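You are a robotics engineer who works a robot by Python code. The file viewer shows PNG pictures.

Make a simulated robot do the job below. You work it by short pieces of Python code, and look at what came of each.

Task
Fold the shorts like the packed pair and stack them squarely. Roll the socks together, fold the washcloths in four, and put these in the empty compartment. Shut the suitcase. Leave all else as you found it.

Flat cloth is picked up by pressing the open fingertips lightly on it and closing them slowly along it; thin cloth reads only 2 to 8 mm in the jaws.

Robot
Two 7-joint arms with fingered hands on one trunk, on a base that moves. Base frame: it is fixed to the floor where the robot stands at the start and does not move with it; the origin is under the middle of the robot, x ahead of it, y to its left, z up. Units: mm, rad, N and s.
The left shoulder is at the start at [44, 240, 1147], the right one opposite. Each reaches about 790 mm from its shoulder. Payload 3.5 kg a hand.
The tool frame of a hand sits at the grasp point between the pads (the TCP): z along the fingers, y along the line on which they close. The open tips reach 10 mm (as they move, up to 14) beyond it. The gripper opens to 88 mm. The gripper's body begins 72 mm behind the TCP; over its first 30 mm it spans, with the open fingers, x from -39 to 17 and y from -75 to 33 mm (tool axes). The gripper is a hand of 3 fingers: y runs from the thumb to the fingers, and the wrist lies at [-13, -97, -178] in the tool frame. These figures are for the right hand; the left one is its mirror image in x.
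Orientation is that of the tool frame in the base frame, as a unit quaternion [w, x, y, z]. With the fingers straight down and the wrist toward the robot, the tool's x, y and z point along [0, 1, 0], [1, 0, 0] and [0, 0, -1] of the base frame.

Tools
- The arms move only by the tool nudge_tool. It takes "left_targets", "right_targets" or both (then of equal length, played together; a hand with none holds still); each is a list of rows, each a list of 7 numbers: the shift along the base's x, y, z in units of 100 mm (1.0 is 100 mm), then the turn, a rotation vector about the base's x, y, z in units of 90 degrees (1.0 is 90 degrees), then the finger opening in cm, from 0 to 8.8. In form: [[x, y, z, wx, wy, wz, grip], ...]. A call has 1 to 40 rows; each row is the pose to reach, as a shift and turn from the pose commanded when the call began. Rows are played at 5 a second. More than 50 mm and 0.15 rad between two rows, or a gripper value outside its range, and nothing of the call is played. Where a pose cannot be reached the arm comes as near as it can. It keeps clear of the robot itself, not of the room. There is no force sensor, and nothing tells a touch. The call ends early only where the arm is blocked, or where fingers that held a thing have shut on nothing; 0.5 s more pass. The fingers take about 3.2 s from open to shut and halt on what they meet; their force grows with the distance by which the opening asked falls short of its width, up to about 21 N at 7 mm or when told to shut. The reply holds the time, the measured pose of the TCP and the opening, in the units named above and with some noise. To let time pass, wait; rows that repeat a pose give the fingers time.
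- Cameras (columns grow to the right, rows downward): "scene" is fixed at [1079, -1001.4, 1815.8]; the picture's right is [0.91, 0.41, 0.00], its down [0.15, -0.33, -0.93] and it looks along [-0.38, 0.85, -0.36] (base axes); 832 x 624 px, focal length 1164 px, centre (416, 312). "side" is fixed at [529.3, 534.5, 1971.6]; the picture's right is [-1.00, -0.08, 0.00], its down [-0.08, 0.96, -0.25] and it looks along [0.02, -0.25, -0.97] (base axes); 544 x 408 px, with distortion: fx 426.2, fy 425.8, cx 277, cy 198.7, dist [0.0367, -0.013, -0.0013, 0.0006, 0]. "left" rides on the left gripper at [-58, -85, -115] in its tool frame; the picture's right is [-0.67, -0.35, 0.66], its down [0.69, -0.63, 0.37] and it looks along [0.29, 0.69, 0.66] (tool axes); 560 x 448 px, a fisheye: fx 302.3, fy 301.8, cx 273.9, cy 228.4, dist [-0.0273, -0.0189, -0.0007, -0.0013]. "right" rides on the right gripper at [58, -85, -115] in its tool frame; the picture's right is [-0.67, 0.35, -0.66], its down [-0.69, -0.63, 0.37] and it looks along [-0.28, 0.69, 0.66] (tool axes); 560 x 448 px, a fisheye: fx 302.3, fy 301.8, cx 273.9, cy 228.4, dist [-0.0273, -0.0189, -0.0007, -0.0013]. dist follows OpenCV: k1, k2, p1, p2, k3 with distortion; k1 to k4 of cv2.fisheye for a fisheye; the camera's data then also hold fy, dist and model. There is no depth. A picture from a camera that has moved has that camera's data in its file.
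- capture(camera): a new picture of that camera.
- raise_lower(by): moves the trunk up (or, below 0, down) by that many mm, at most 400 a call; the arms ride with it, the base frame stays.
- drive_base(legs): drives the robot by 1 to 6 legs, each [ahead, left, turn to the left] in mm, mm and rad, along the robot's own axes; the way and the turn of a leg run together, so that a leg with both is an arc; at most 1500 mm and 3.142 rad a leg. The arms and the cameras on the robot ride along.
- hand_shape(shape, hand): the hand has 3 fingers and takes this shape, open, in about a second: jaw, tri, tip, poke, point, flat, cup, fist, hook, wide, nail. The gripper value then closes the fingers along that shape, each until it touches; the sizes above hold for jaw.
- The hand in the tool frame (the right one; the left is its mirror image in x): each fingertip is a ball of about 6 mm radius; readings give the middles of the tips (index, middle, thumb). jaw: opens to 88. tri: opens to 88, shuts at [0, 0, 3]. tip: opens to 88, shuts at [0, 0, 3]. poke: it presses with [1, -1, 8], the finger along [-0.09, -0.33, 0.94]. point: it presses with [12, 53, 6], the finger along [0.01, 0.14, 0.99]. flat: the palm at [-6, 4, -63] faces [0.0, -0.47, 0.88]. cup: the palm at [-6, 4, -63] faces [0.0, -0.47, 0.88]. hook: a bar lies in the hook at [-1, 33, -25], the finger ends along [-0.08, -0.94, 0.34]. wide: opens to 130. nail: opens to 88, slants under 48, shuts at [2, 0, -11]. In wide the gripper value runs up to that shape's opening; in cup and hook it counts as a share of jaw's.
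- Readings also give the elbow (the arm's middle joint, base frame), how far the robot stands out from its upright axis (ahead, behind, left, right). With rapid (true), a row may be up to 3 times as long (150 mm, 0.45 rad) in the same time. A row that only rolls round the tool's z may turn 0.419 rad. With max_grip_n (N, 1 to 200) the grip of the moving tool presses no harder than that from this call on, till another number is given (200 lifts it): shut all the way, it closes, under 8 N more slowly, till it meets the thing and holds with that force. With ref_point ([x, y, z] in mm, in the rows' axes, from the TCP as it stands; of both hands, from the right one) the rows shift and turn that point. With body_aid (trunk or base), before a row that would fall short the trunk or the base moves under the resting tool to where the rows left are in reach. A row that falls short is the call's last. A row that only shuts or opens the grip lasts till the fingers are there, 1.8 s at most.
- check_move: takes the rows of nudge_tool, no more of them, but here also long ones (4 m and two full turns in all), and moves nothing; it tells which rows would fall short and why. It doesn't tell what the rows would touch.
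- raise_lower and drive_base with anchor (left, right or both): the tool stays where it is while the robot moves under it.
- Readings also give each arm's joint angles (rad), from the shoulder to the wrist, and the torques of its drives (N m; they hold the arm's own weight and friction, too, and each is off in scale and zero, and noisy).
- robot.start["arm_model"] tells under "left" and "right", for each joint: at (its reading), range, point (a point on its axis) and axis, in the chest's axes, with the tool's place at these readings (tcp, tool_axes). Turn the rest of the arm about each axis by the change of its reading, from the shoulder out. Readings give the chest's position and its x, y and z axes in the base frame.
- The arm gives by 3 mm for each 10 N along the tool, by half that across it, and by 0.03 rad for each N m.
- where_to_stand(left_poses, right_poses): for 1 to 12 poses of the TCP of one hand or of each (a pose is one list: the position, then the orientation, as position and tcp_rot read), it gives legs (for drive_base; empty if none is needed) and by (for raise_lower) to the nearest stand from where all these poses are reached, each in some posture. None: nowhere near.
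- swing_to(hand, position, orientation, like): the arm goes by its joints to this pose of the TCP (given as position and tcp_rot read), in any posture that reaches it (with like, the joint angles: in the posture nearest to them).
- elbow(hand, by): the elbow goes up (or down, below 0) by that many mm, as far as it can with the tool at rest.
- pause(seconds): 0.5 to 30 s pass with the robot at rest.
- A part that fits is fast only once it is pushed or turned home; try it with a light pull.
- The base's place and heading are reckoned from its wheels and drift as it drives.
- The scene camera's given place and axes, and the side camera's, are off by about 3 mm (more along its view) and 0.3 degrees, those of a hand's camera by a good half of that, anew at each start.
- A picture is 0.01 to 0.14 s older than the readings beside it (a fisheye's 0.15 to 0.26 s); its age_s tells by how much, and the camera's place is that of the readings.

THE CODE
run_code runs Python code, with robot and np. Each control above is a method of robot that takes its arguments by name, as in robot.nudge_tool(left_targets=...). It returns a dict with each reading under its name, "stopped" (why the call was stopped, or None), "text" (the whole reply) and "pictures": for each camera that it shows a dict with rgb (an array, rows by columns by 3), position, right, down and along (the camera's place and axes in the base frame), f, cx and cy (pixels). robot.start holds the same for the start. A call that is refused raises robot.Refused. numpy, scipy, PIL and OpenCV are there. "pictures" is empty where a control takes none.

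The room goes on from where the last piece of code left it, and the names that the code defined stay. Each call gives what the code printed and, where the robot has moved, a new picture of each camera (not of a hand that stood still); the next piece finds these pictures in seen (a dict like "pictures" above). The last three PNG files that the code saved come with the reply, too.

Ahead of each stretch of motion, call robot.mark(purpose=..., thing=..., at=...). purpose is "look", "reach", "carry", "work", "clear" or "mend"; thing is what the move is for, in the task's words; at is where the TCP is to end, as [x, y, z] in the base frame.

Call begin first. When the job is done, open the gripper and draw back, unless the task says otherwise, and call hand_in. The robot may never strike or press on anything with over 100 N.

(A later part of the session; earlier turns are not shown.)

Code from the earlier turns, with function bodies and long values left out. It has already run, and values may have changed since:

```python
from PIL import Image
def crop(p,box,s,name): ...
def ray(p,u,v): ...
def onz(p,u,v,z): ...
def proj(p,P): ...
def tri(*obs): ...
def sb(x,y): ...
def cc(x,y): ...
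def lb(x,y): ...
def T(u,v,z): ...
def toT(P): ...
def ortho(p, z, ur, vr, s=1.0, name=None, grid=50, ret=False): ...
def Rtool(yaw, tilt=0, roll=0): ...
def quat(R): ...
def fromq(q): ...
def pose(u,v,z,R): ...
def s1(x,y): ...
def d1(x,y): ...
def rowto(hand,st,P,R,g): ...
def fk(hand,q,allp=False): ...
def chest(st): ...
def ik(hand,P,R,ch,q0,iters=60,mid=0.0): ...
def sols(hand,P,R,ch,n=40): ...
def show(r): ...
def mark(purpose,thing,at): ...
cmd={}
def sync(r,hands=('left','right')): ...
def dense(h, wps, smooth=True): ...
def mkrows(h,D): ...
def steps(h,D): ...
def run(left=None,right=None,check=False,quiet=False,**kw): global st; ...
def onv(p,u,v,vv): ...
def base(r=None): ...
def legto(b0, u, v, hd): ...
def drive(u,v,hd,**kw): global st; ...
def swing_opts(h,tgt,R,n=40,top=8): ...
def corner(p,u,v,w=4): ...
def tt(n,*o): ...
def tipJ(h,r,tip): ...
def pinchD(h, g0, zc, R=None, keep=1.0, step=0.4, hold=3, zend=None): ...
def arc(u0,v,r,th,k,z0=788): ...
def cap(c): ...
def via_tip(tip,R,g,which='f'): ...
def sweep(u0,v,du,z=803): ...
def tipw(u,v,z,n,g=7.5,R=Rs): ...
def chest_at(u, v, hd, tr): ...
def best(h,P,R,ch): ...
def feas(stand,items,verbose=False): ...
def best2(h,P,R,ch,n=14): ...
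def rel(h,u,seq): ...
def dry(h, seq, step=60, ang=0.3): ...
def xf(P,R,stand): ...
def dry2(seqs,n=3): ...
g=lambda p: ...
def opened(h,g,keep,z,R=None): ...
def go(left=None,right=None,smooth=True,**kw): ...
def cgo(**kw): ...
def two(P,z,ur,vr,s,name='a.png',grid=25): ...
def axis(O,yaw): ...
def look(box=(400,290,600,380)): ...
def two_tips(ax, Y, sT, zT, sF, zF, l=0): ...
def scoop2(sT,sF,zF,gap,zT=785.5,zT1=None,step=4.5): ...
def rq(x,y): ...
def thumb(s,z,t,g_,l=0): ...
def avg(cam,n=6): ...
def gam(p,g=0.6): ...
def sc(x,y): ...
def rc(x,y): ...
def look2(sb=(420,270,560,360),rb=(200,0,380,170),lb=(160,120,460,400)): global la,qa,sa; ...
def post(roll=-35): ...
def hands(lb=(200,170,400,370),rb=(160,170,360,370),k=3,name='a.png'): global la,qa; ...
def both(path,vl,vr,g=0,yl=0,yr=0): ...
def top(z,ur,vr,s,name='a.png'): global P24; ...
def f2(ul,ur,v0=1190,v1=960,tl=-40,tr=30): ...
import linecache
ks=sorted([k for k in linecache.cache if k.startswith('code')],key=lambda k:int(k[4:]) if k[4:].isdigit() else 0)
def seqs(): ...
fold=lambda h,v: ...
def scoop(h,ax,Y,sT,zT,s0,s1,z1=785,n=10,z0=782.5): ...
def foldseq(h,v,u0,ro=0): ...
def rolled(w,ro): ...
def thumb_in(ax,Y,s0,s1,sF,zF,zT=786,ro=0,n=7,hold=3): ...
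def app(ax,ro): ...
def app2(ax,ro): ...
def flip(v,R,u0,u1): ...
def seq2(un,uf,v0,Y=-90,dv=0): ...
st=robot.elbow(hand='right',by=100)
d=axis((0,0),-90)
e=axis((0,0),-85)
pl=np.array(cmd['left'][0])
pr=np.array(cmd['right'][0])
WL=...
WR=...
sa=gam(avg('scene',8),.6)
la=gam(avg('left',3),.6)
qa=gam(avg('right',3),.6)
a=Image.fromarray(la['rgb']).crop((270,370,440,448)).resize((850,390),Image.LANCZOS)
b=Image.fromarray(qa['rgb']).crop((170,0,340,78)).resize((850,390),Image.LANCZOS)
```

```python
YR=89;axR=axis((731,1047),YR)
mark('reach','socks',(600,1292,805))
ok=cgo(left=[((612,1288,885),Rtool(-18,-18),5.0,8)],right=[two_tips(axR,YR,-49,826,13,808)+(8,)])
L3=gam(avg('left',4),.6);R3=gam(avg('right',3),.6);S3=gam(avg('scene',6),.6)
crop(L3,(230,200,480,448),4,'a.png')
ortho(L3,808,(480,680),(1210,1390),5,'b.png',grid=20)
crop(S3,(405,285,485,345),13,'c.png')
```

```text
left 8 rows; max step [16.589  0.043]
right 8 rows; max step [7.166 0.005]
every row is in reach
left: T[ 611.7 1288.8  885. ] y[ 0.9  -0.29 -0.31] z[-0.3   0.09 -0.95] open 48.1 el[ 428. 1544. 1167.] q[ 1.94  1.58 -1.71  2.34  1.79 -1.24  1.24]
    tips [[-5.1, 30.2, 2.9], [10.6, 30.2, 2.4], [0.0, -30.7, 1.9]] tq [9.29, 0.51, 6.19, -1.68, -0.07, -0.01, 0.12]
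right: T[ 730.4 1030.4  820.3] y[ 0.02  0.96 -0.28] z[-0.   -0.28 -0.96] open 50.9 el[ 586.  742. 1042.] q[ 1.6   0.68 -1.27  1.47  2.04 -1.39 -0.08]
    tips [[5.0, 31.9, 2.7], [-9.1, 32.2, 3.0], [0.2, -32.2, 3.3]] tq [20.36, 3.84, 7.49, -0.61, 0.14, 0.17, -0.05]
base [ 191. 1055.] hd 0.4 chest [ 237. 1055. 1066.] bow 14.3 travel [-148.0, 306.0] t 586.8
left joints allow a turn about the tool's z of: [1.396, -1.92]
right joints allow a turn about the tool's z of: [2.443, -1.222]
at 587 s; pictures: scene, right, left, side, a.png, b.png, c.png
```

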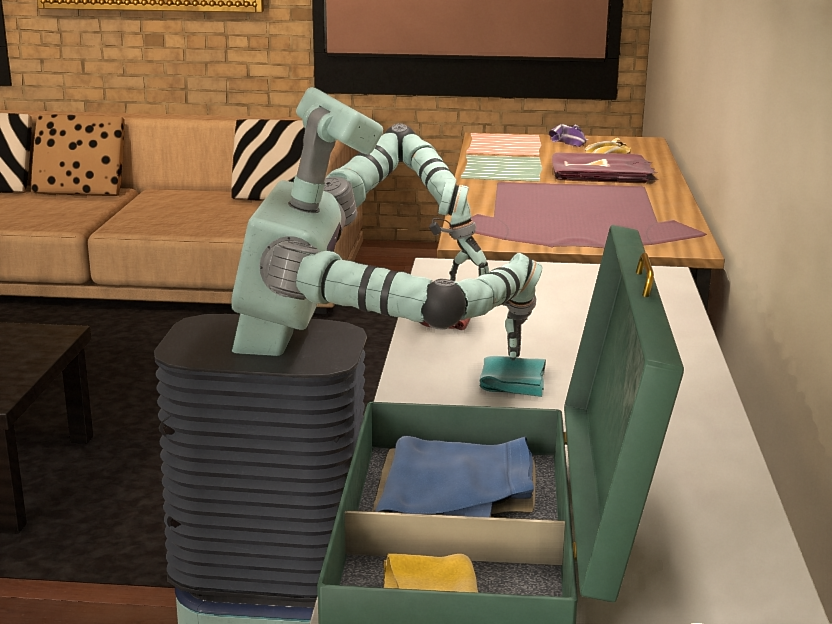

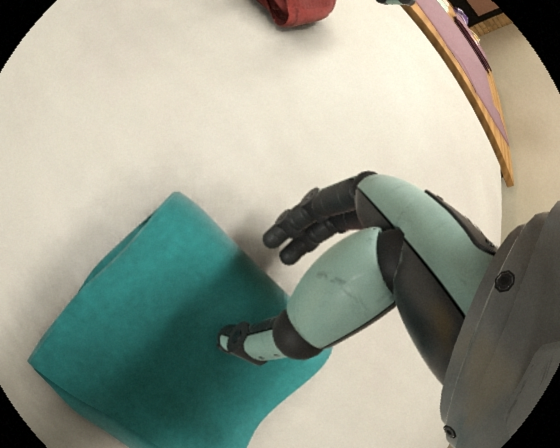

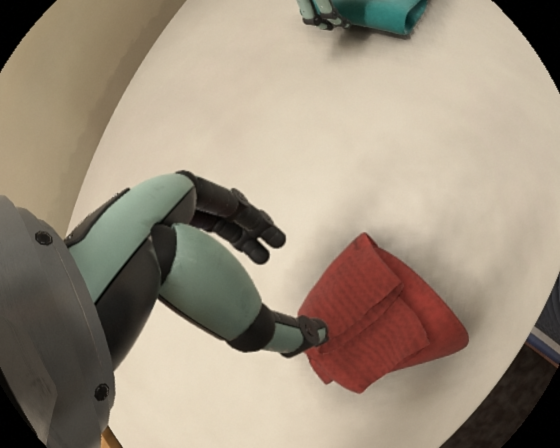

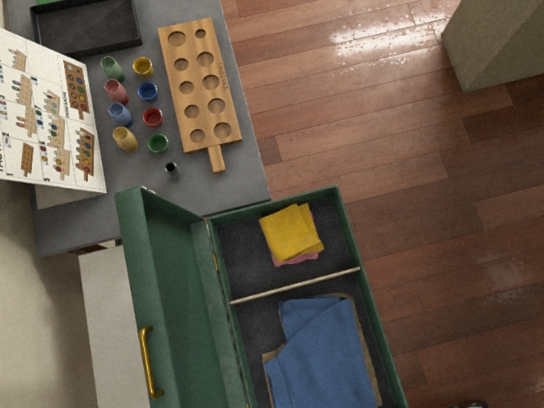

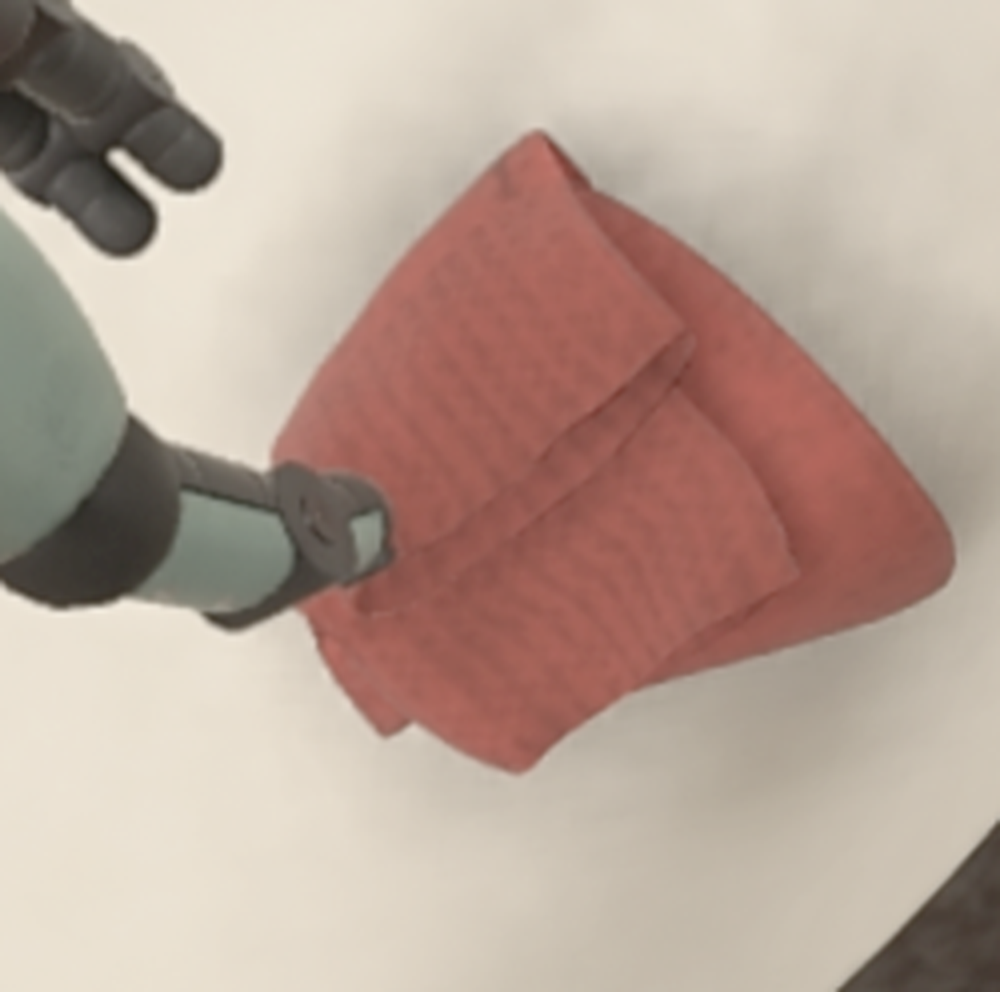

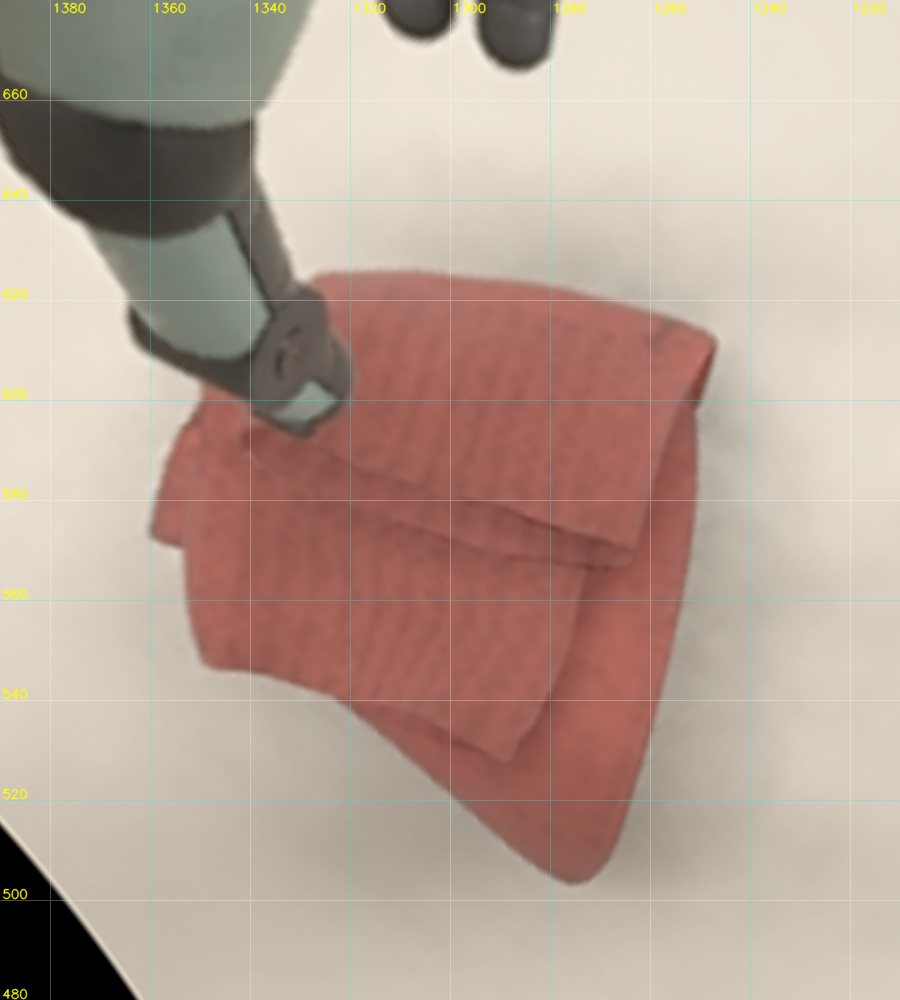

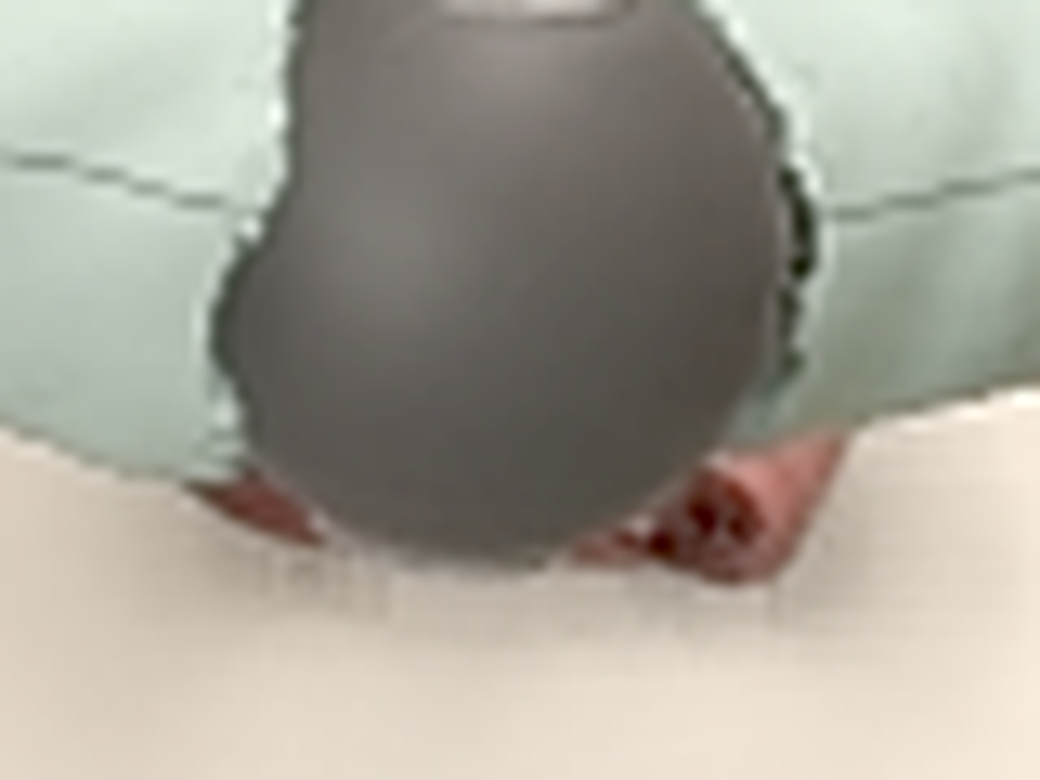

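```python
YL=-14;axL=axis((623,1291),YL)
mark('reach','socks',axL(-30,802))
ok=cgo(left=[two_tips(axL,YL,-41,838,14,810)+(4,),two_tips(axL,YL,-41,813,12,783)+(4,)],right=[two_tips(axR,YR,-49,815,13,797)+(4,),two_tips(axR,YR,-49,801,12,782.5)+(4,)])
if ok:
    DR=scoop('right',axR,YR,-49,801,12,-26,n=11)
    DL=dense('left',[two_tips(axL,YL,-41,811,0,783.5)+(4,),two_tips(axL,YL,-41,810,-10,786)+(3,),two_tips(axL,YL,-41,809,-20,791)+(4,)],smooth=False)
    p,R,g=DL[-1];DL+=[(p+[0,0,1],R,1.0),(p+[0,0,2],R,0.5),(p+[0,0,3],R,0.0),(p+[0,0,3],R,0.0)]
    run(DL,DR)
hands(lb=(180,170,440,430),rb=(100,130,360,390),k=3)
```

```text
left 8 rows; max step [19.594  0.043]
right 8 rows; max step [4.711 0.003]
every row is in reach
left: T[ 611. 1294.  803.] y[ 0.85 -0.21 -0.49] z[-0.47  0.12 -0.87] open 47.5 el[ 476. 1522. 1138.] q[ 1.82  1.4  -1.83  2.17  1.76 -1.19  1.26]
    tips [[-5.2, 28.9, 3.5], [10.6, 30.2, 2.4], [0.0, -30.7, 1.9]] tq [6.73, 2.07, 3.17, 0.93, 0.15, -0.04, -0.01]
right: T[ 730.6 1031.   797.9] y[ 0.01  0.96 -0.29] z[-0.   -0.29 -0.96] open 50.9 el[ 587.  747. 1028.] q[ 1.57  0.66 -1.28  1.44  2.   -1.37 -0.1 ]
    tips [[4.8, 31.7, 2.5], [-9.1, 32.2, 3.0], [0.2, -32.2, 3.3]] tq [14.64, 4.54, 3.19, -0.79, -0.25, -0.63, -0.17]
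base [ 191. 1055.] hd 0.4 chest [ 236. 1055. 1065.] bow 14.3 travel [-148.0, 306.0] t 588.9
left joints allow a turn about the tool's z of: [1.571, -1.92]
right joints allow a turn about the tool's z of: [2.443, -1.222]
left: T[ 595.5 1298.3  805.4] y[ 0.74 -0.18 -0.65] z[-0.63  0.16 -0.76] open 9.5 el[ 491. 1509. 1141.] q[ 1.84  1.33 -1.86  2.08  2.02 -1.32  1.19]
    tips [[-7.7, 11.4, 3.1], [9.8, 10.8, 2.1], [-2.6, -7.1, 0.9]] tq [11.09, 1.9, 5.9, -0.64, 0.05, -0.01, 0.07]
right: T[ 730.2 1012.3  799.3] y[ 0.02  0.82 -0.57] z[-0.01 -0.57 -0.82] open 7.7 el[ 597.  789. 1060.] q[ 1.72  0.55 -1.46  1.34  2.07 -1.59  0.06]
    tips [[8.9, 6.1, 3.3], [-9.4, 9.3, 1.5], [1.0, -9.6, 1.8]] tq [20.08, 3.68, 6.24, -0.89, 0.0, 0.07, -0.08]
base [ 191. 1055.] hd 0.4 chest [ 237. 1055. 1066.] bow 14.3 travel [-148.0, 306.0] t 592.6
left joints allow a turn about the tool's z of: [1.396, -1.745]
right joints allow a turn about the tool's z of: [2.269, -0.873]
at 594 s; pictures: scene, right, left, side, a.png
```

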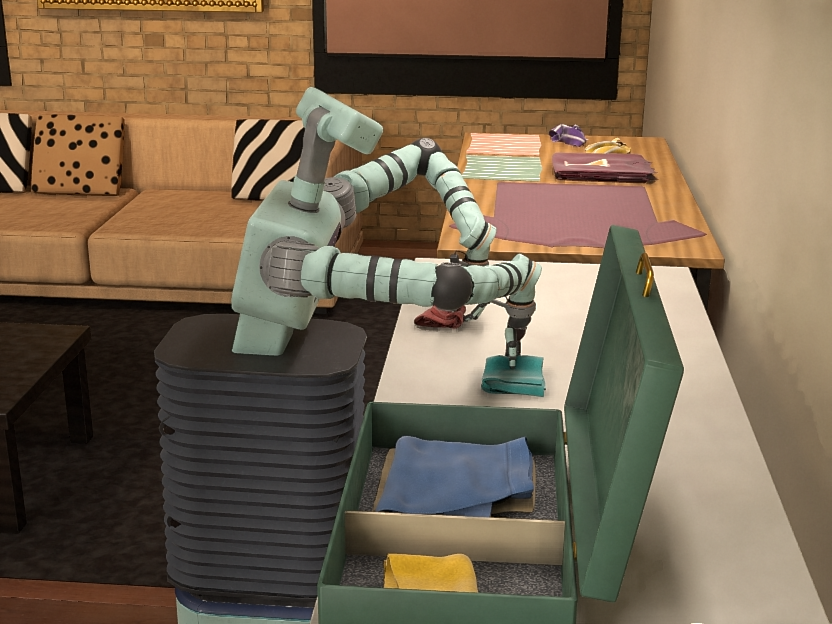

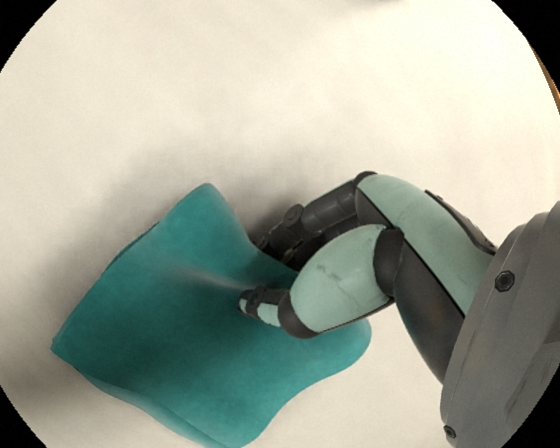

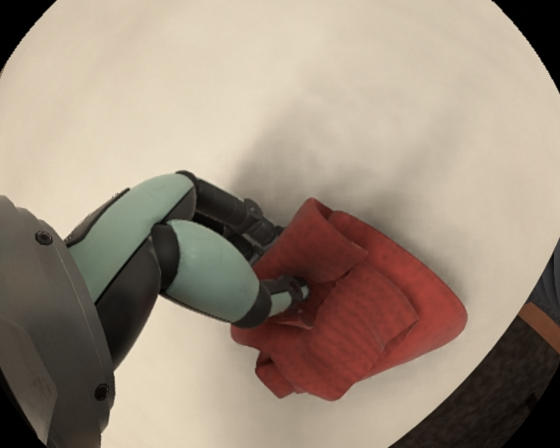

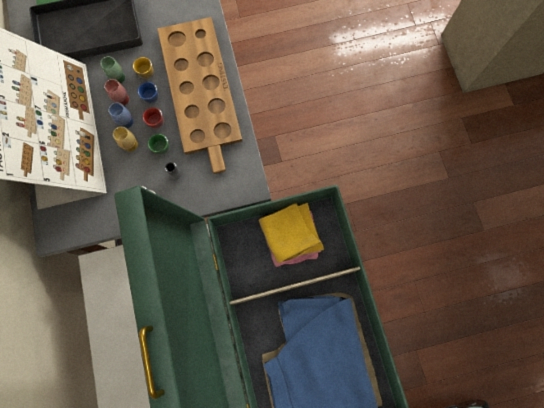

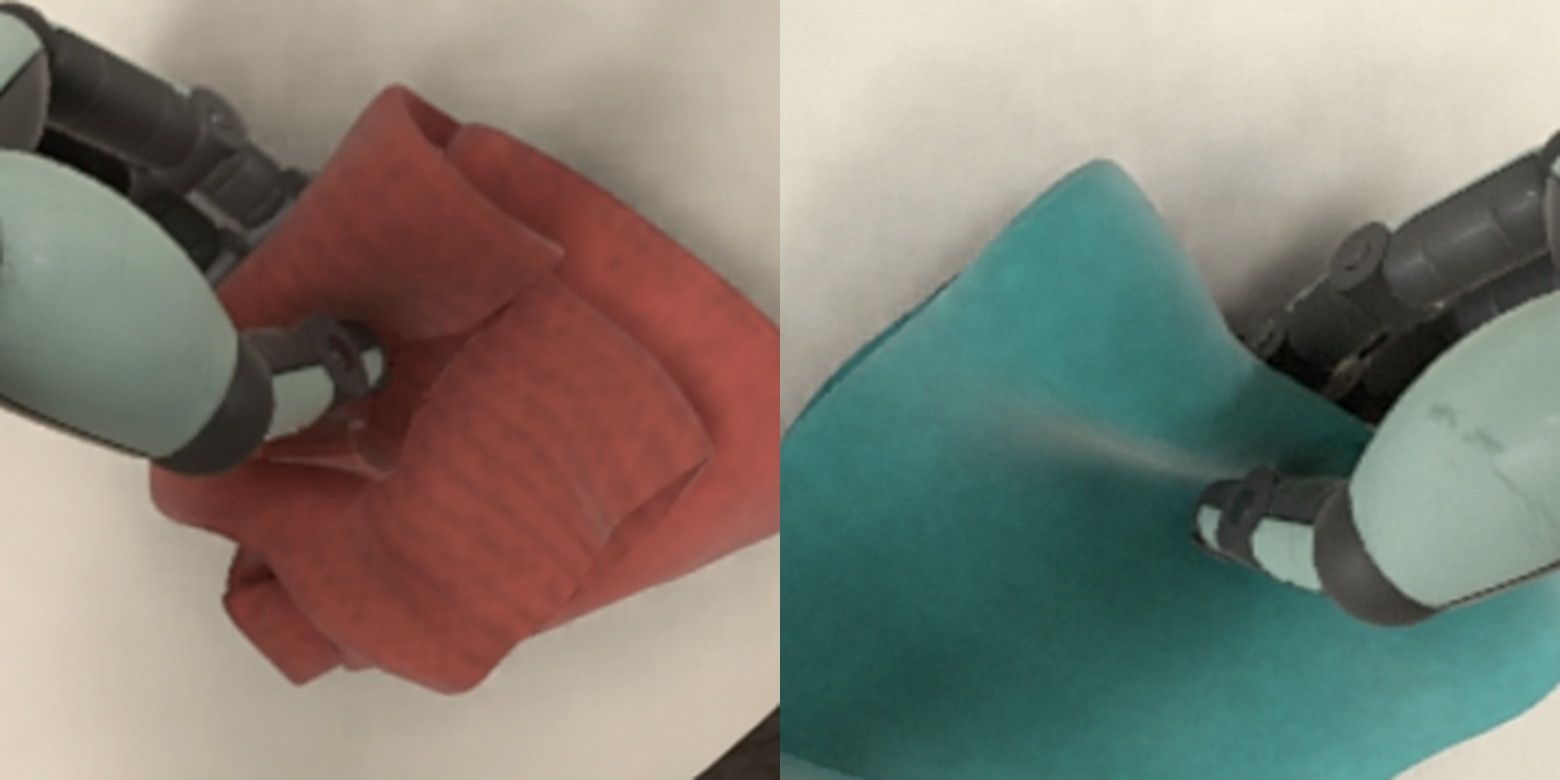

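```python
mark('carry','socks',(592,1299,835))
Lb=gam(avg('left',1),.6)
pl=np.array(cmd['left'][0]);pr=np.array(cmd['right'][0])
ok=cgo(left=[(pl+[-3,1,30],None,0,7)],right=[(pr+[0,-5,28],None,0,3),((730,985,870),Rtool(YR,-25),0,4)])
La=gam(avg('left',1),.6);S3=gam(avg('scene',4),.6)
a=Image.fromarray(Lb['rgb']).crop((210,180,490,430)).resize((840,750),Image.LANCZOS);b=Image.fromarray(La['rgb']).crop((210,180,490,430)).resize((840,750),Image.LANCZOS)
Image.fromarray(np.hstack([np.array(a),np.array(b)])).save('a.png')
crop(S3,(400,270,560,400),7,'c.png')
```

```text
left 7 rows; max step [4.309 0.   ]
right 7 rows; max step [16.02   0.043]
every row is in reach
left: T[ 592.6 1299.3  835.6] y[ 0.74 -0.18 -0.65] z[-0.63  0.16 -0.76] open 9.0 el[ 480. 1514. 1156.] q[ 1.91  1.38 -1.84  2.11  2.1  -1.39  1.2 ]
    tips [[-8.1, 11.2, 3.0], [8.3, 10.0, 3.4], [-2.2, -7.1, 0.0]] tq [10.98, 1.29, 6.02, -1.02, 0.02, -0.01, 0.02]
right: T[729.9 985.7 869.9] y[ 0.01  0.91 -0.43] z[-0.01 -0.43 -0.91] open 5.0 el[ 585.  731. 1089.] q[ 1.74  0.77 -1.33  1.51  2.19 -1.58  0.01]
    tips [[7.4, 6.8, 3.7], [-7.6, 9.1, 3.4], [-0.9, -9.8, 1.8]] tq [21.18, 3.92, 7.25, -1.11, 0.19, 0.07, -0.03]
base [ 191. 1055.] hd 0.4 chest [ 237. 1055. 1066.] bow 14.3 travel [-148.0, 306.0] t 595.5
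left joints allow a turn about the tool's z of: [1.222, -1.745]
right joints allow a turn about the tool's z of: [2.443, -0.873]
at 598 s; pictures: scene, right, left, side, a.png, c.png
```

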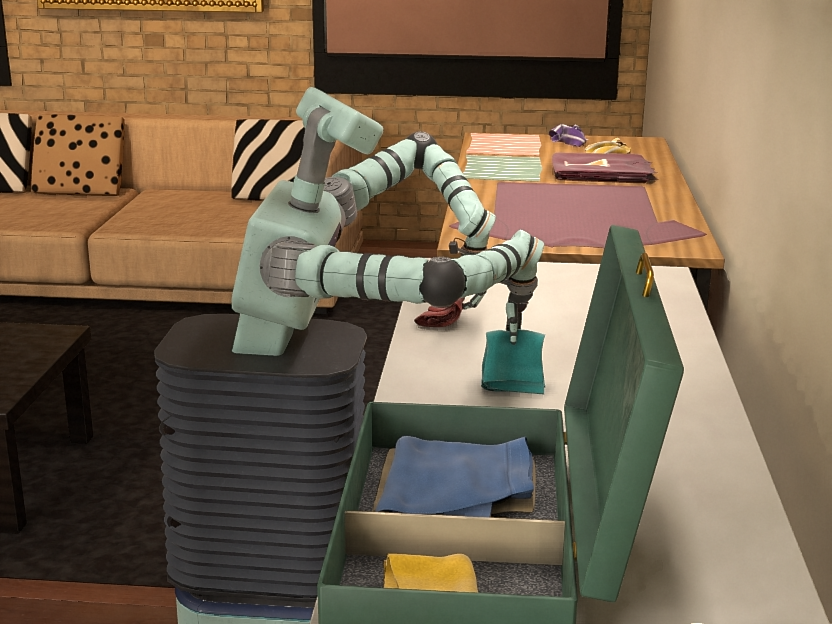

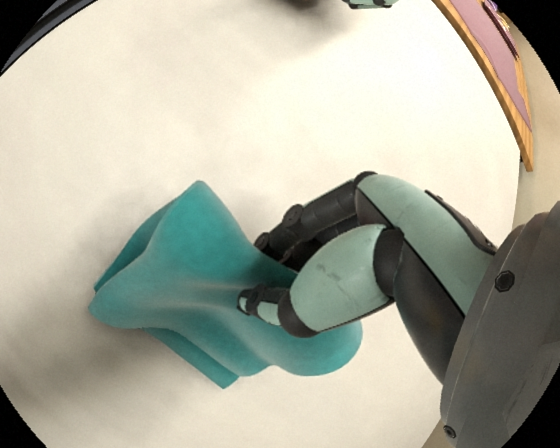

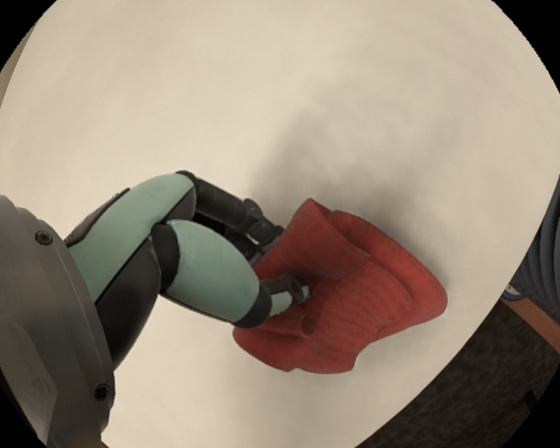

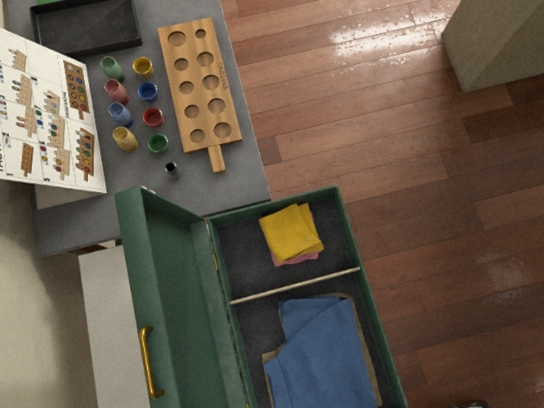

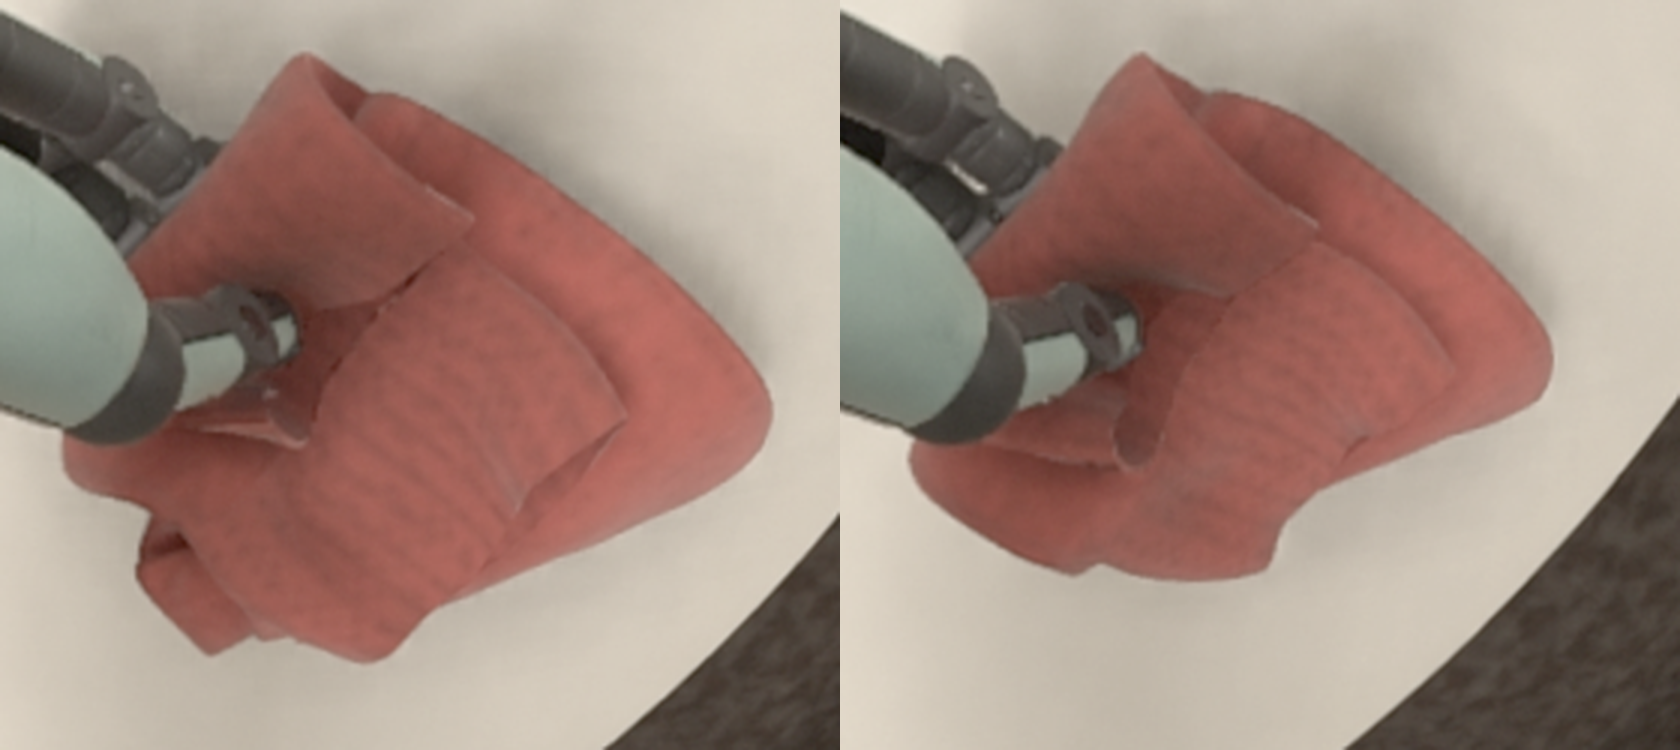

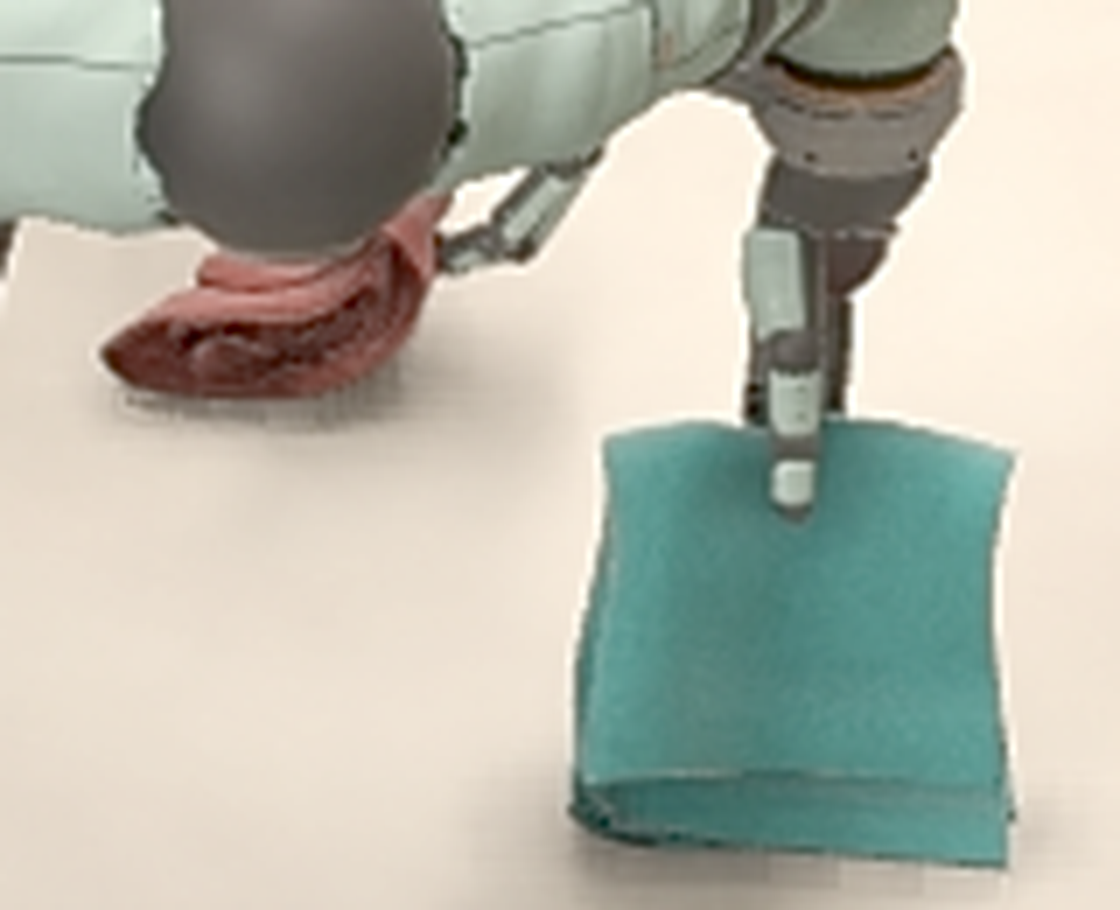

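```python
lay=[('right',(575,150,1030),Rtool(0,-35)),('right',(555,134,950),Rtool(-5,-38)),('right',(650,130,845),Rtool(0,-32)),('right',(684,135,855),Rtool(0,-20))]
sk=[('left',(610,470,1000),Rtool(-60,-25)),('left',(610,236,960),Rtool(-90,-18)),('left',(610,236,850),Rtool(-90,-15))]
for sd in [(180,370,0,149),(160,370,0,149),(180,420,0,149)]: print(sd,feas(sd,lay),feas(sd,sk))
mark('carry','teal washcloth',(650,130,845))
ok=cgo(right=[((725,962,935),Rtool(80,-25),0,4),((650,830,1030),Rtool(6,-32),0,10)],left=[((580,1302,900),Rtool(-16,-32),0,5),((620,1185,1005),Rtool(-55,-25),0,9)])
S3=gam(cap('scene'),.7);crop(S3,(380,190,580,400),4.5,'c.png')
```

```text
(180, 370, 0, 149) [0.24, 0.27, 0.56, 0.53] [0.47, 0.7, 0.78]
(160, 370, 0, 149) [0.24, 0.34, 0.64, 0.61] [0.48, 0.69, 0.77]
(180, 420, 0, 149) [0.25, 0.29, 0.58, 0.55] [0.5, 0.59, 0.61]
left 14 rows; max step [25.061  0.077]
right 14 rows; max step [24.069  0.13 ]
every row is in reach
left: T[ 620.  1185.4 1004.6] y[ 0.52 -0.74 -0.42] z[-0.24  0.35 -0.91] open 8.6 el[ 498. 1464. 1218.] q[ 2.19  1.23 -1.53  2.04  2.43 -1.54  0.73]
    tips [[-8.1, 11.2, 3.0], [7.2, 9.3, 2.2], [-3.9, -7.1, 0.6]] tq [10.88, 1.71, 6.47, -3.3, -0.06, 0.1, 0.06]
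right: T[ 650.2  830.1 1029.5] y[ 0.84  0.09 -0.53] z[-0.53 -0.06 -0.85] open 4.7 el[ 463.  611. 1218.] q[ 2.24  1.39 -1.64  1.87  2.56 -1.84  1.38]
    tips [[8.2, 5.1, 3.7], [-7.8, 9.7, 3.6], [-4.9, -9.3, 2.6]] tq [14.27, -0.1, 6.81, -2.42, 0.03, 0.05, -0.04]
base [ 191. 1055.] hd 0.4 chest [ 237. 1054. 1066.] bow 14.3 travel [-148.0, 306.0] t 602.5
left joints allow a turn about the tool's z of: [0.698, -2.094]
right joints allow a turn about the tool's z of: [1.047, -0.698]
at 603 s; pictures: scene, right, left, side, c.png
```

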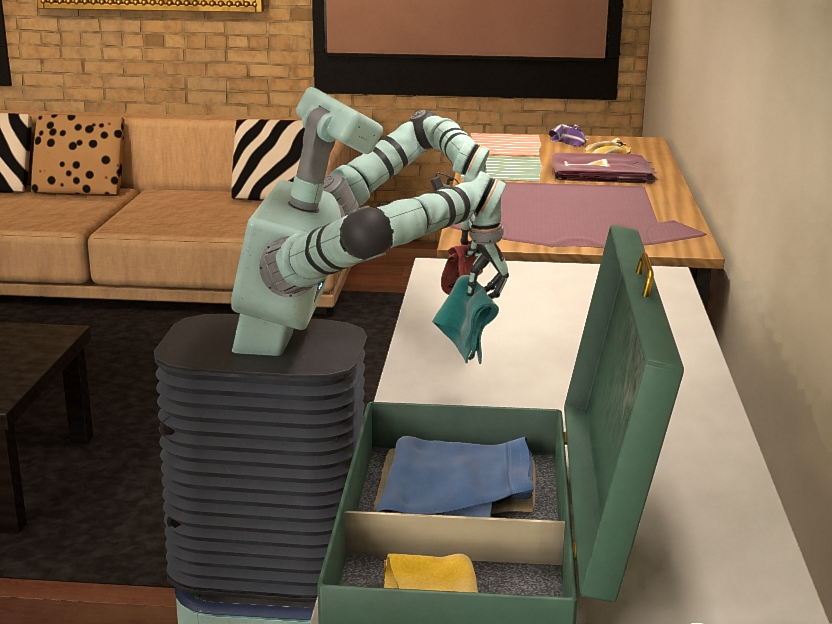

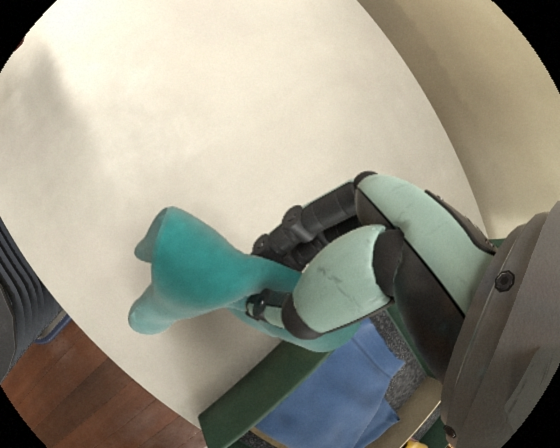

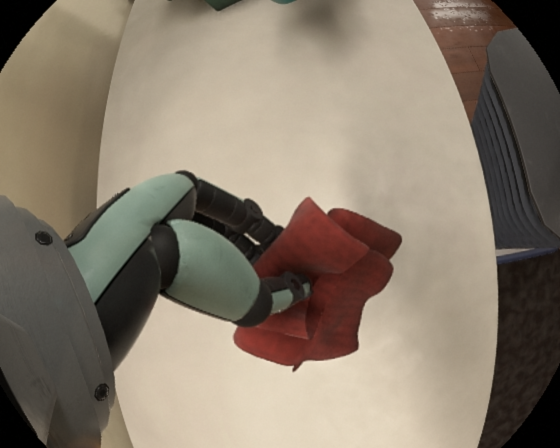

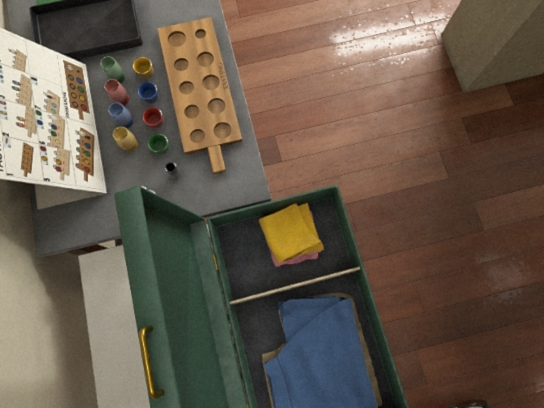

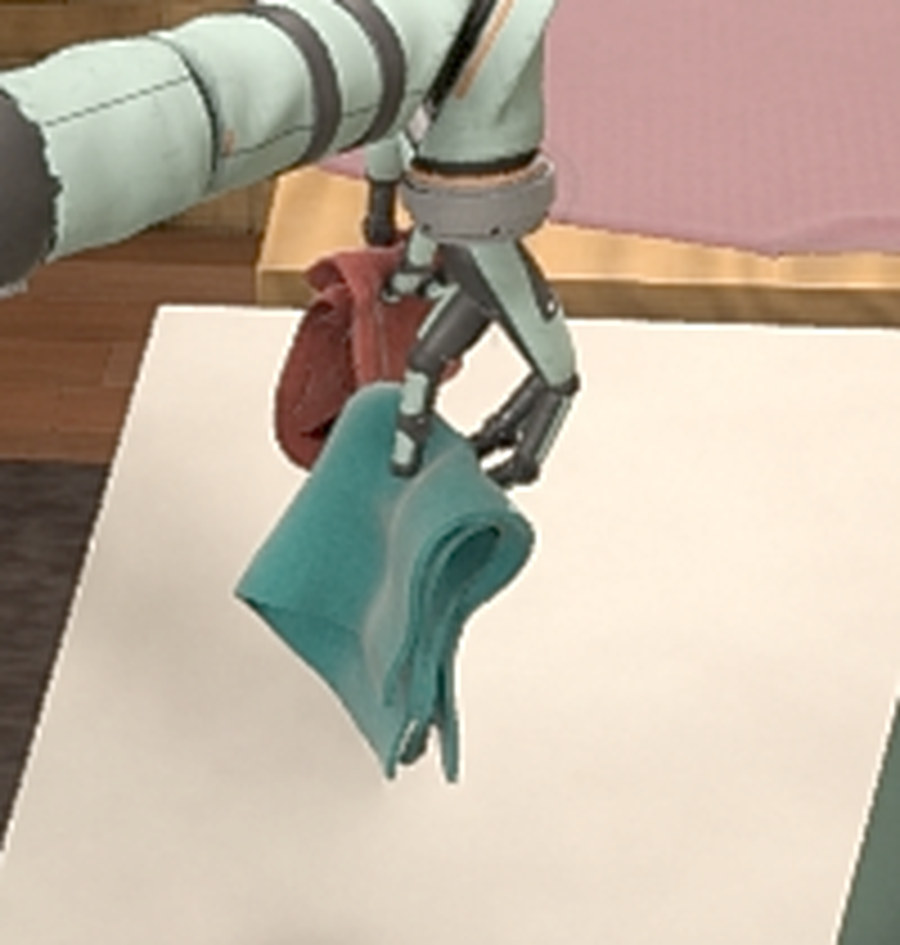

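```python
print({k:(np.round(toT(v[0]),1) if hasattr(v,'__getitem__') else v) for k,v in cmd.items()})
```

```text
{'left': array([ 983.2,  906.6, 1005. ]), 'right': array([ 891.7,  562.3, 1030. ])}
at 603 s; pictures: none, as the robot has not moved
```

```python
mark('carry','folded washcloth and rolled socks',(640,145,1030))
drive(180,370,0)
sa=cap('scene');qa=gam(cap('right'),.8)
crop(gam(sa,.8),(280,300,640,624),3.0,'b.png')
ortho(qa,825,(450,830),(30,300),2.4,'a.png')
```

```text
leg [ -13.755 -685.448   -0.007]
left: T[ 602.1  495.4 1004.6] y[ 0.51 -0.75 -0.42] z[-0.24  0.35 -0.91] open 8.6 el[ 485.  775. 1218.] q[ 2.19  1.23 -1.53  2.04  2.43 -1.54  0.73]
    tips [[-8.1, 11.2, 3.0], [7.2, 9.3, 2.2], [-3.9, -7.1, 0.6]] tq [12.1, 0.42, 6.26, -3.59, -0.01, 0.14, 0.12]
right: T[ 626.1  140.  1029.9] y[ 0.84  0.08 -0.53] z[-0.53 -0.05 -0.85] open 4.7 el[ 435.  -78. 1218.] q[ 2.24  1.39 -1.64  1.87  2.56 -1.84  1.38]
    tips [[8.2, 5.1, 3.7], [-7.8, 9.7, 3.6], [-4.9, -9.3, 2.6]] tq [13.8, 0.82, 6.78, -2.42, 0.01, 0.06, -0.02]
base [170. 372.] hd -0.6 chest [ 217.  371. 1066.] bow 14.3 travel [-149.0, 305.0] t 607.8
at 609 s; pictures: scene, right, left, side, b.png, a.png
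```

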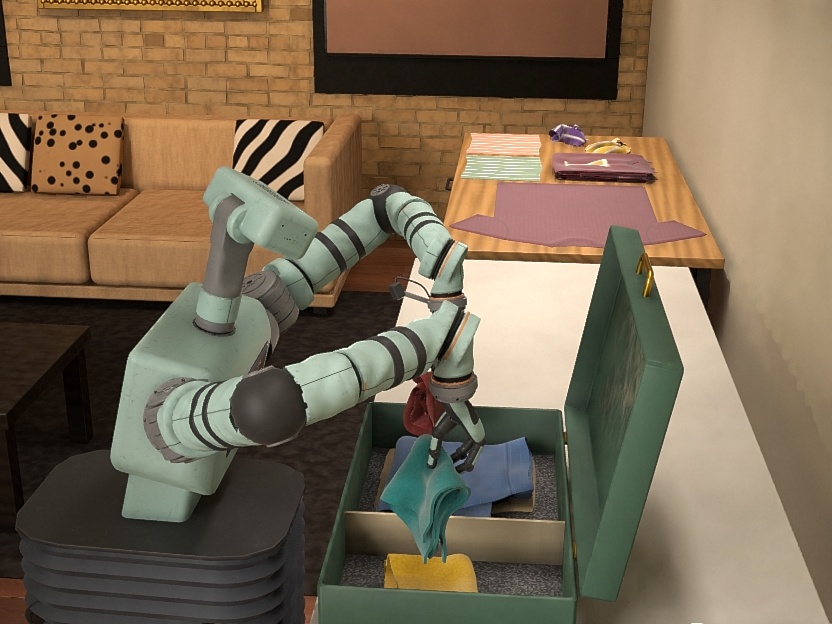

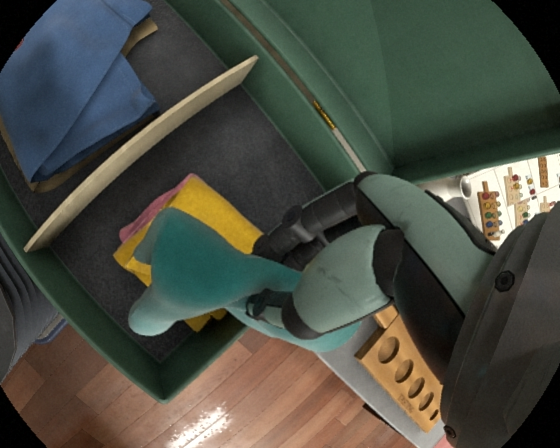

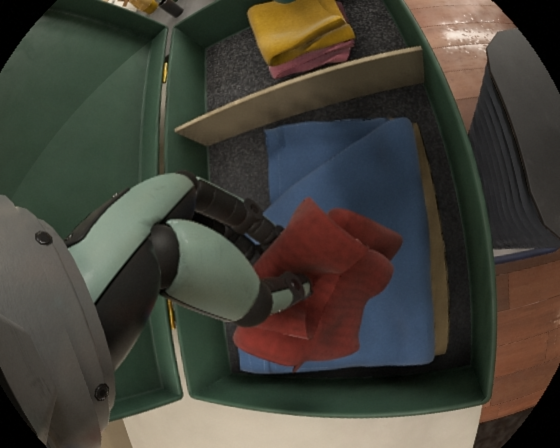

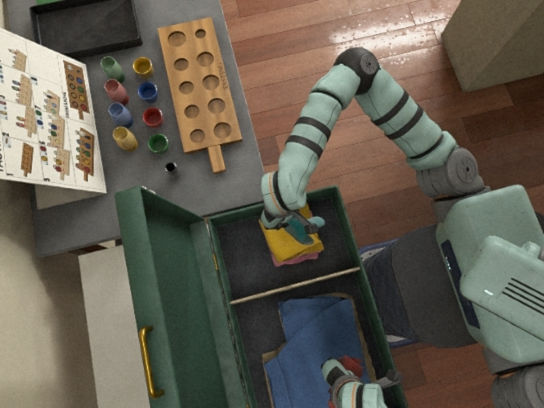

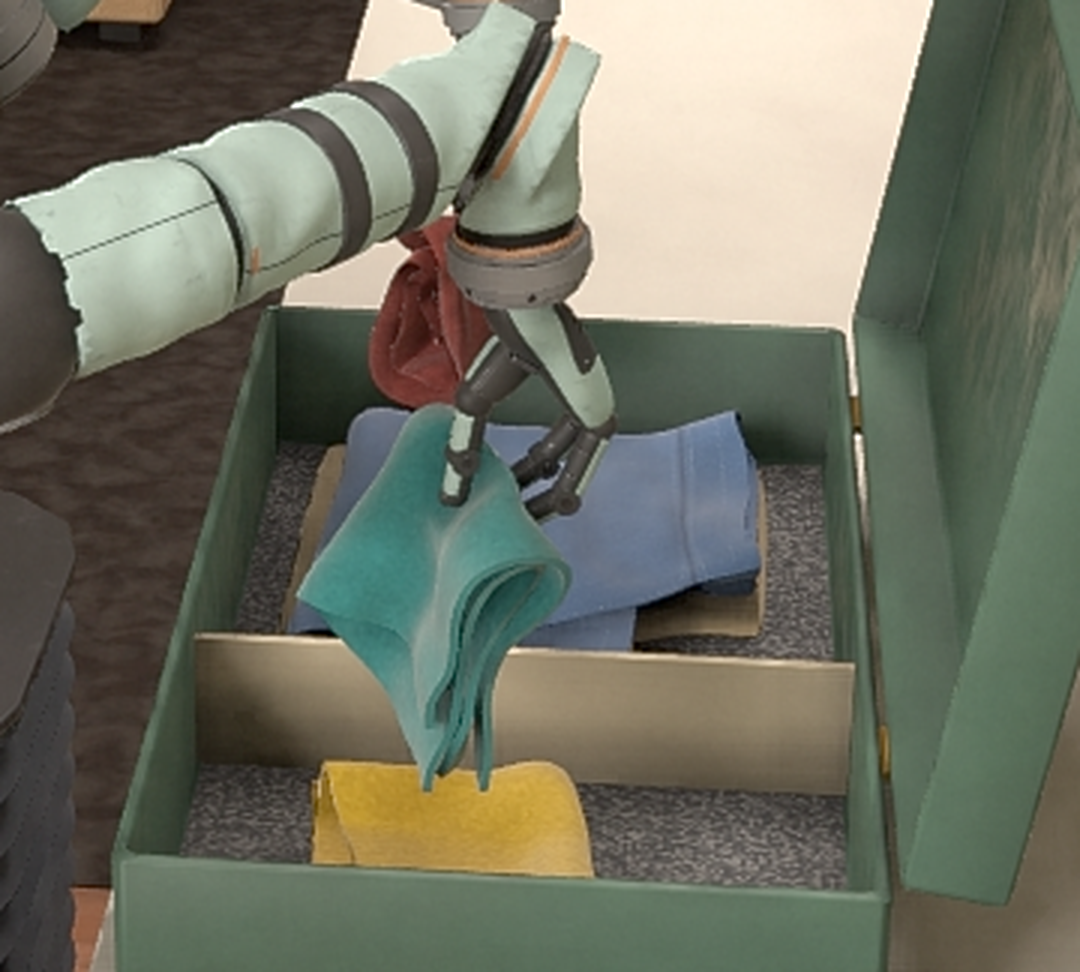

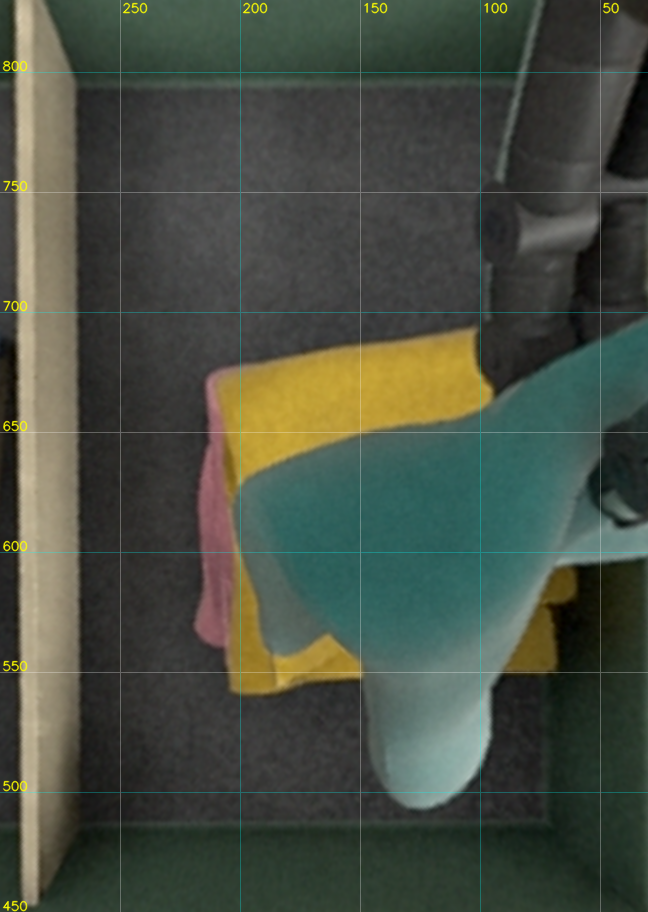

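```python
S=seen
print('flare',tt([S['scene'],S['right']],[(380,499),(135,325)]) if False else '')
crop(gam(S['right'],.8),(90,150,400,400),3.2,'a.png')
crop(gam(S['side'],.8),(230,170,370,290),7,'b.png')
ortho(gam(S['left'],.8),825,(450,830),(30,300),2.4,'c.png')
```

```text
flare
at 609 s; pictures: a.png, b.png, c.png
```

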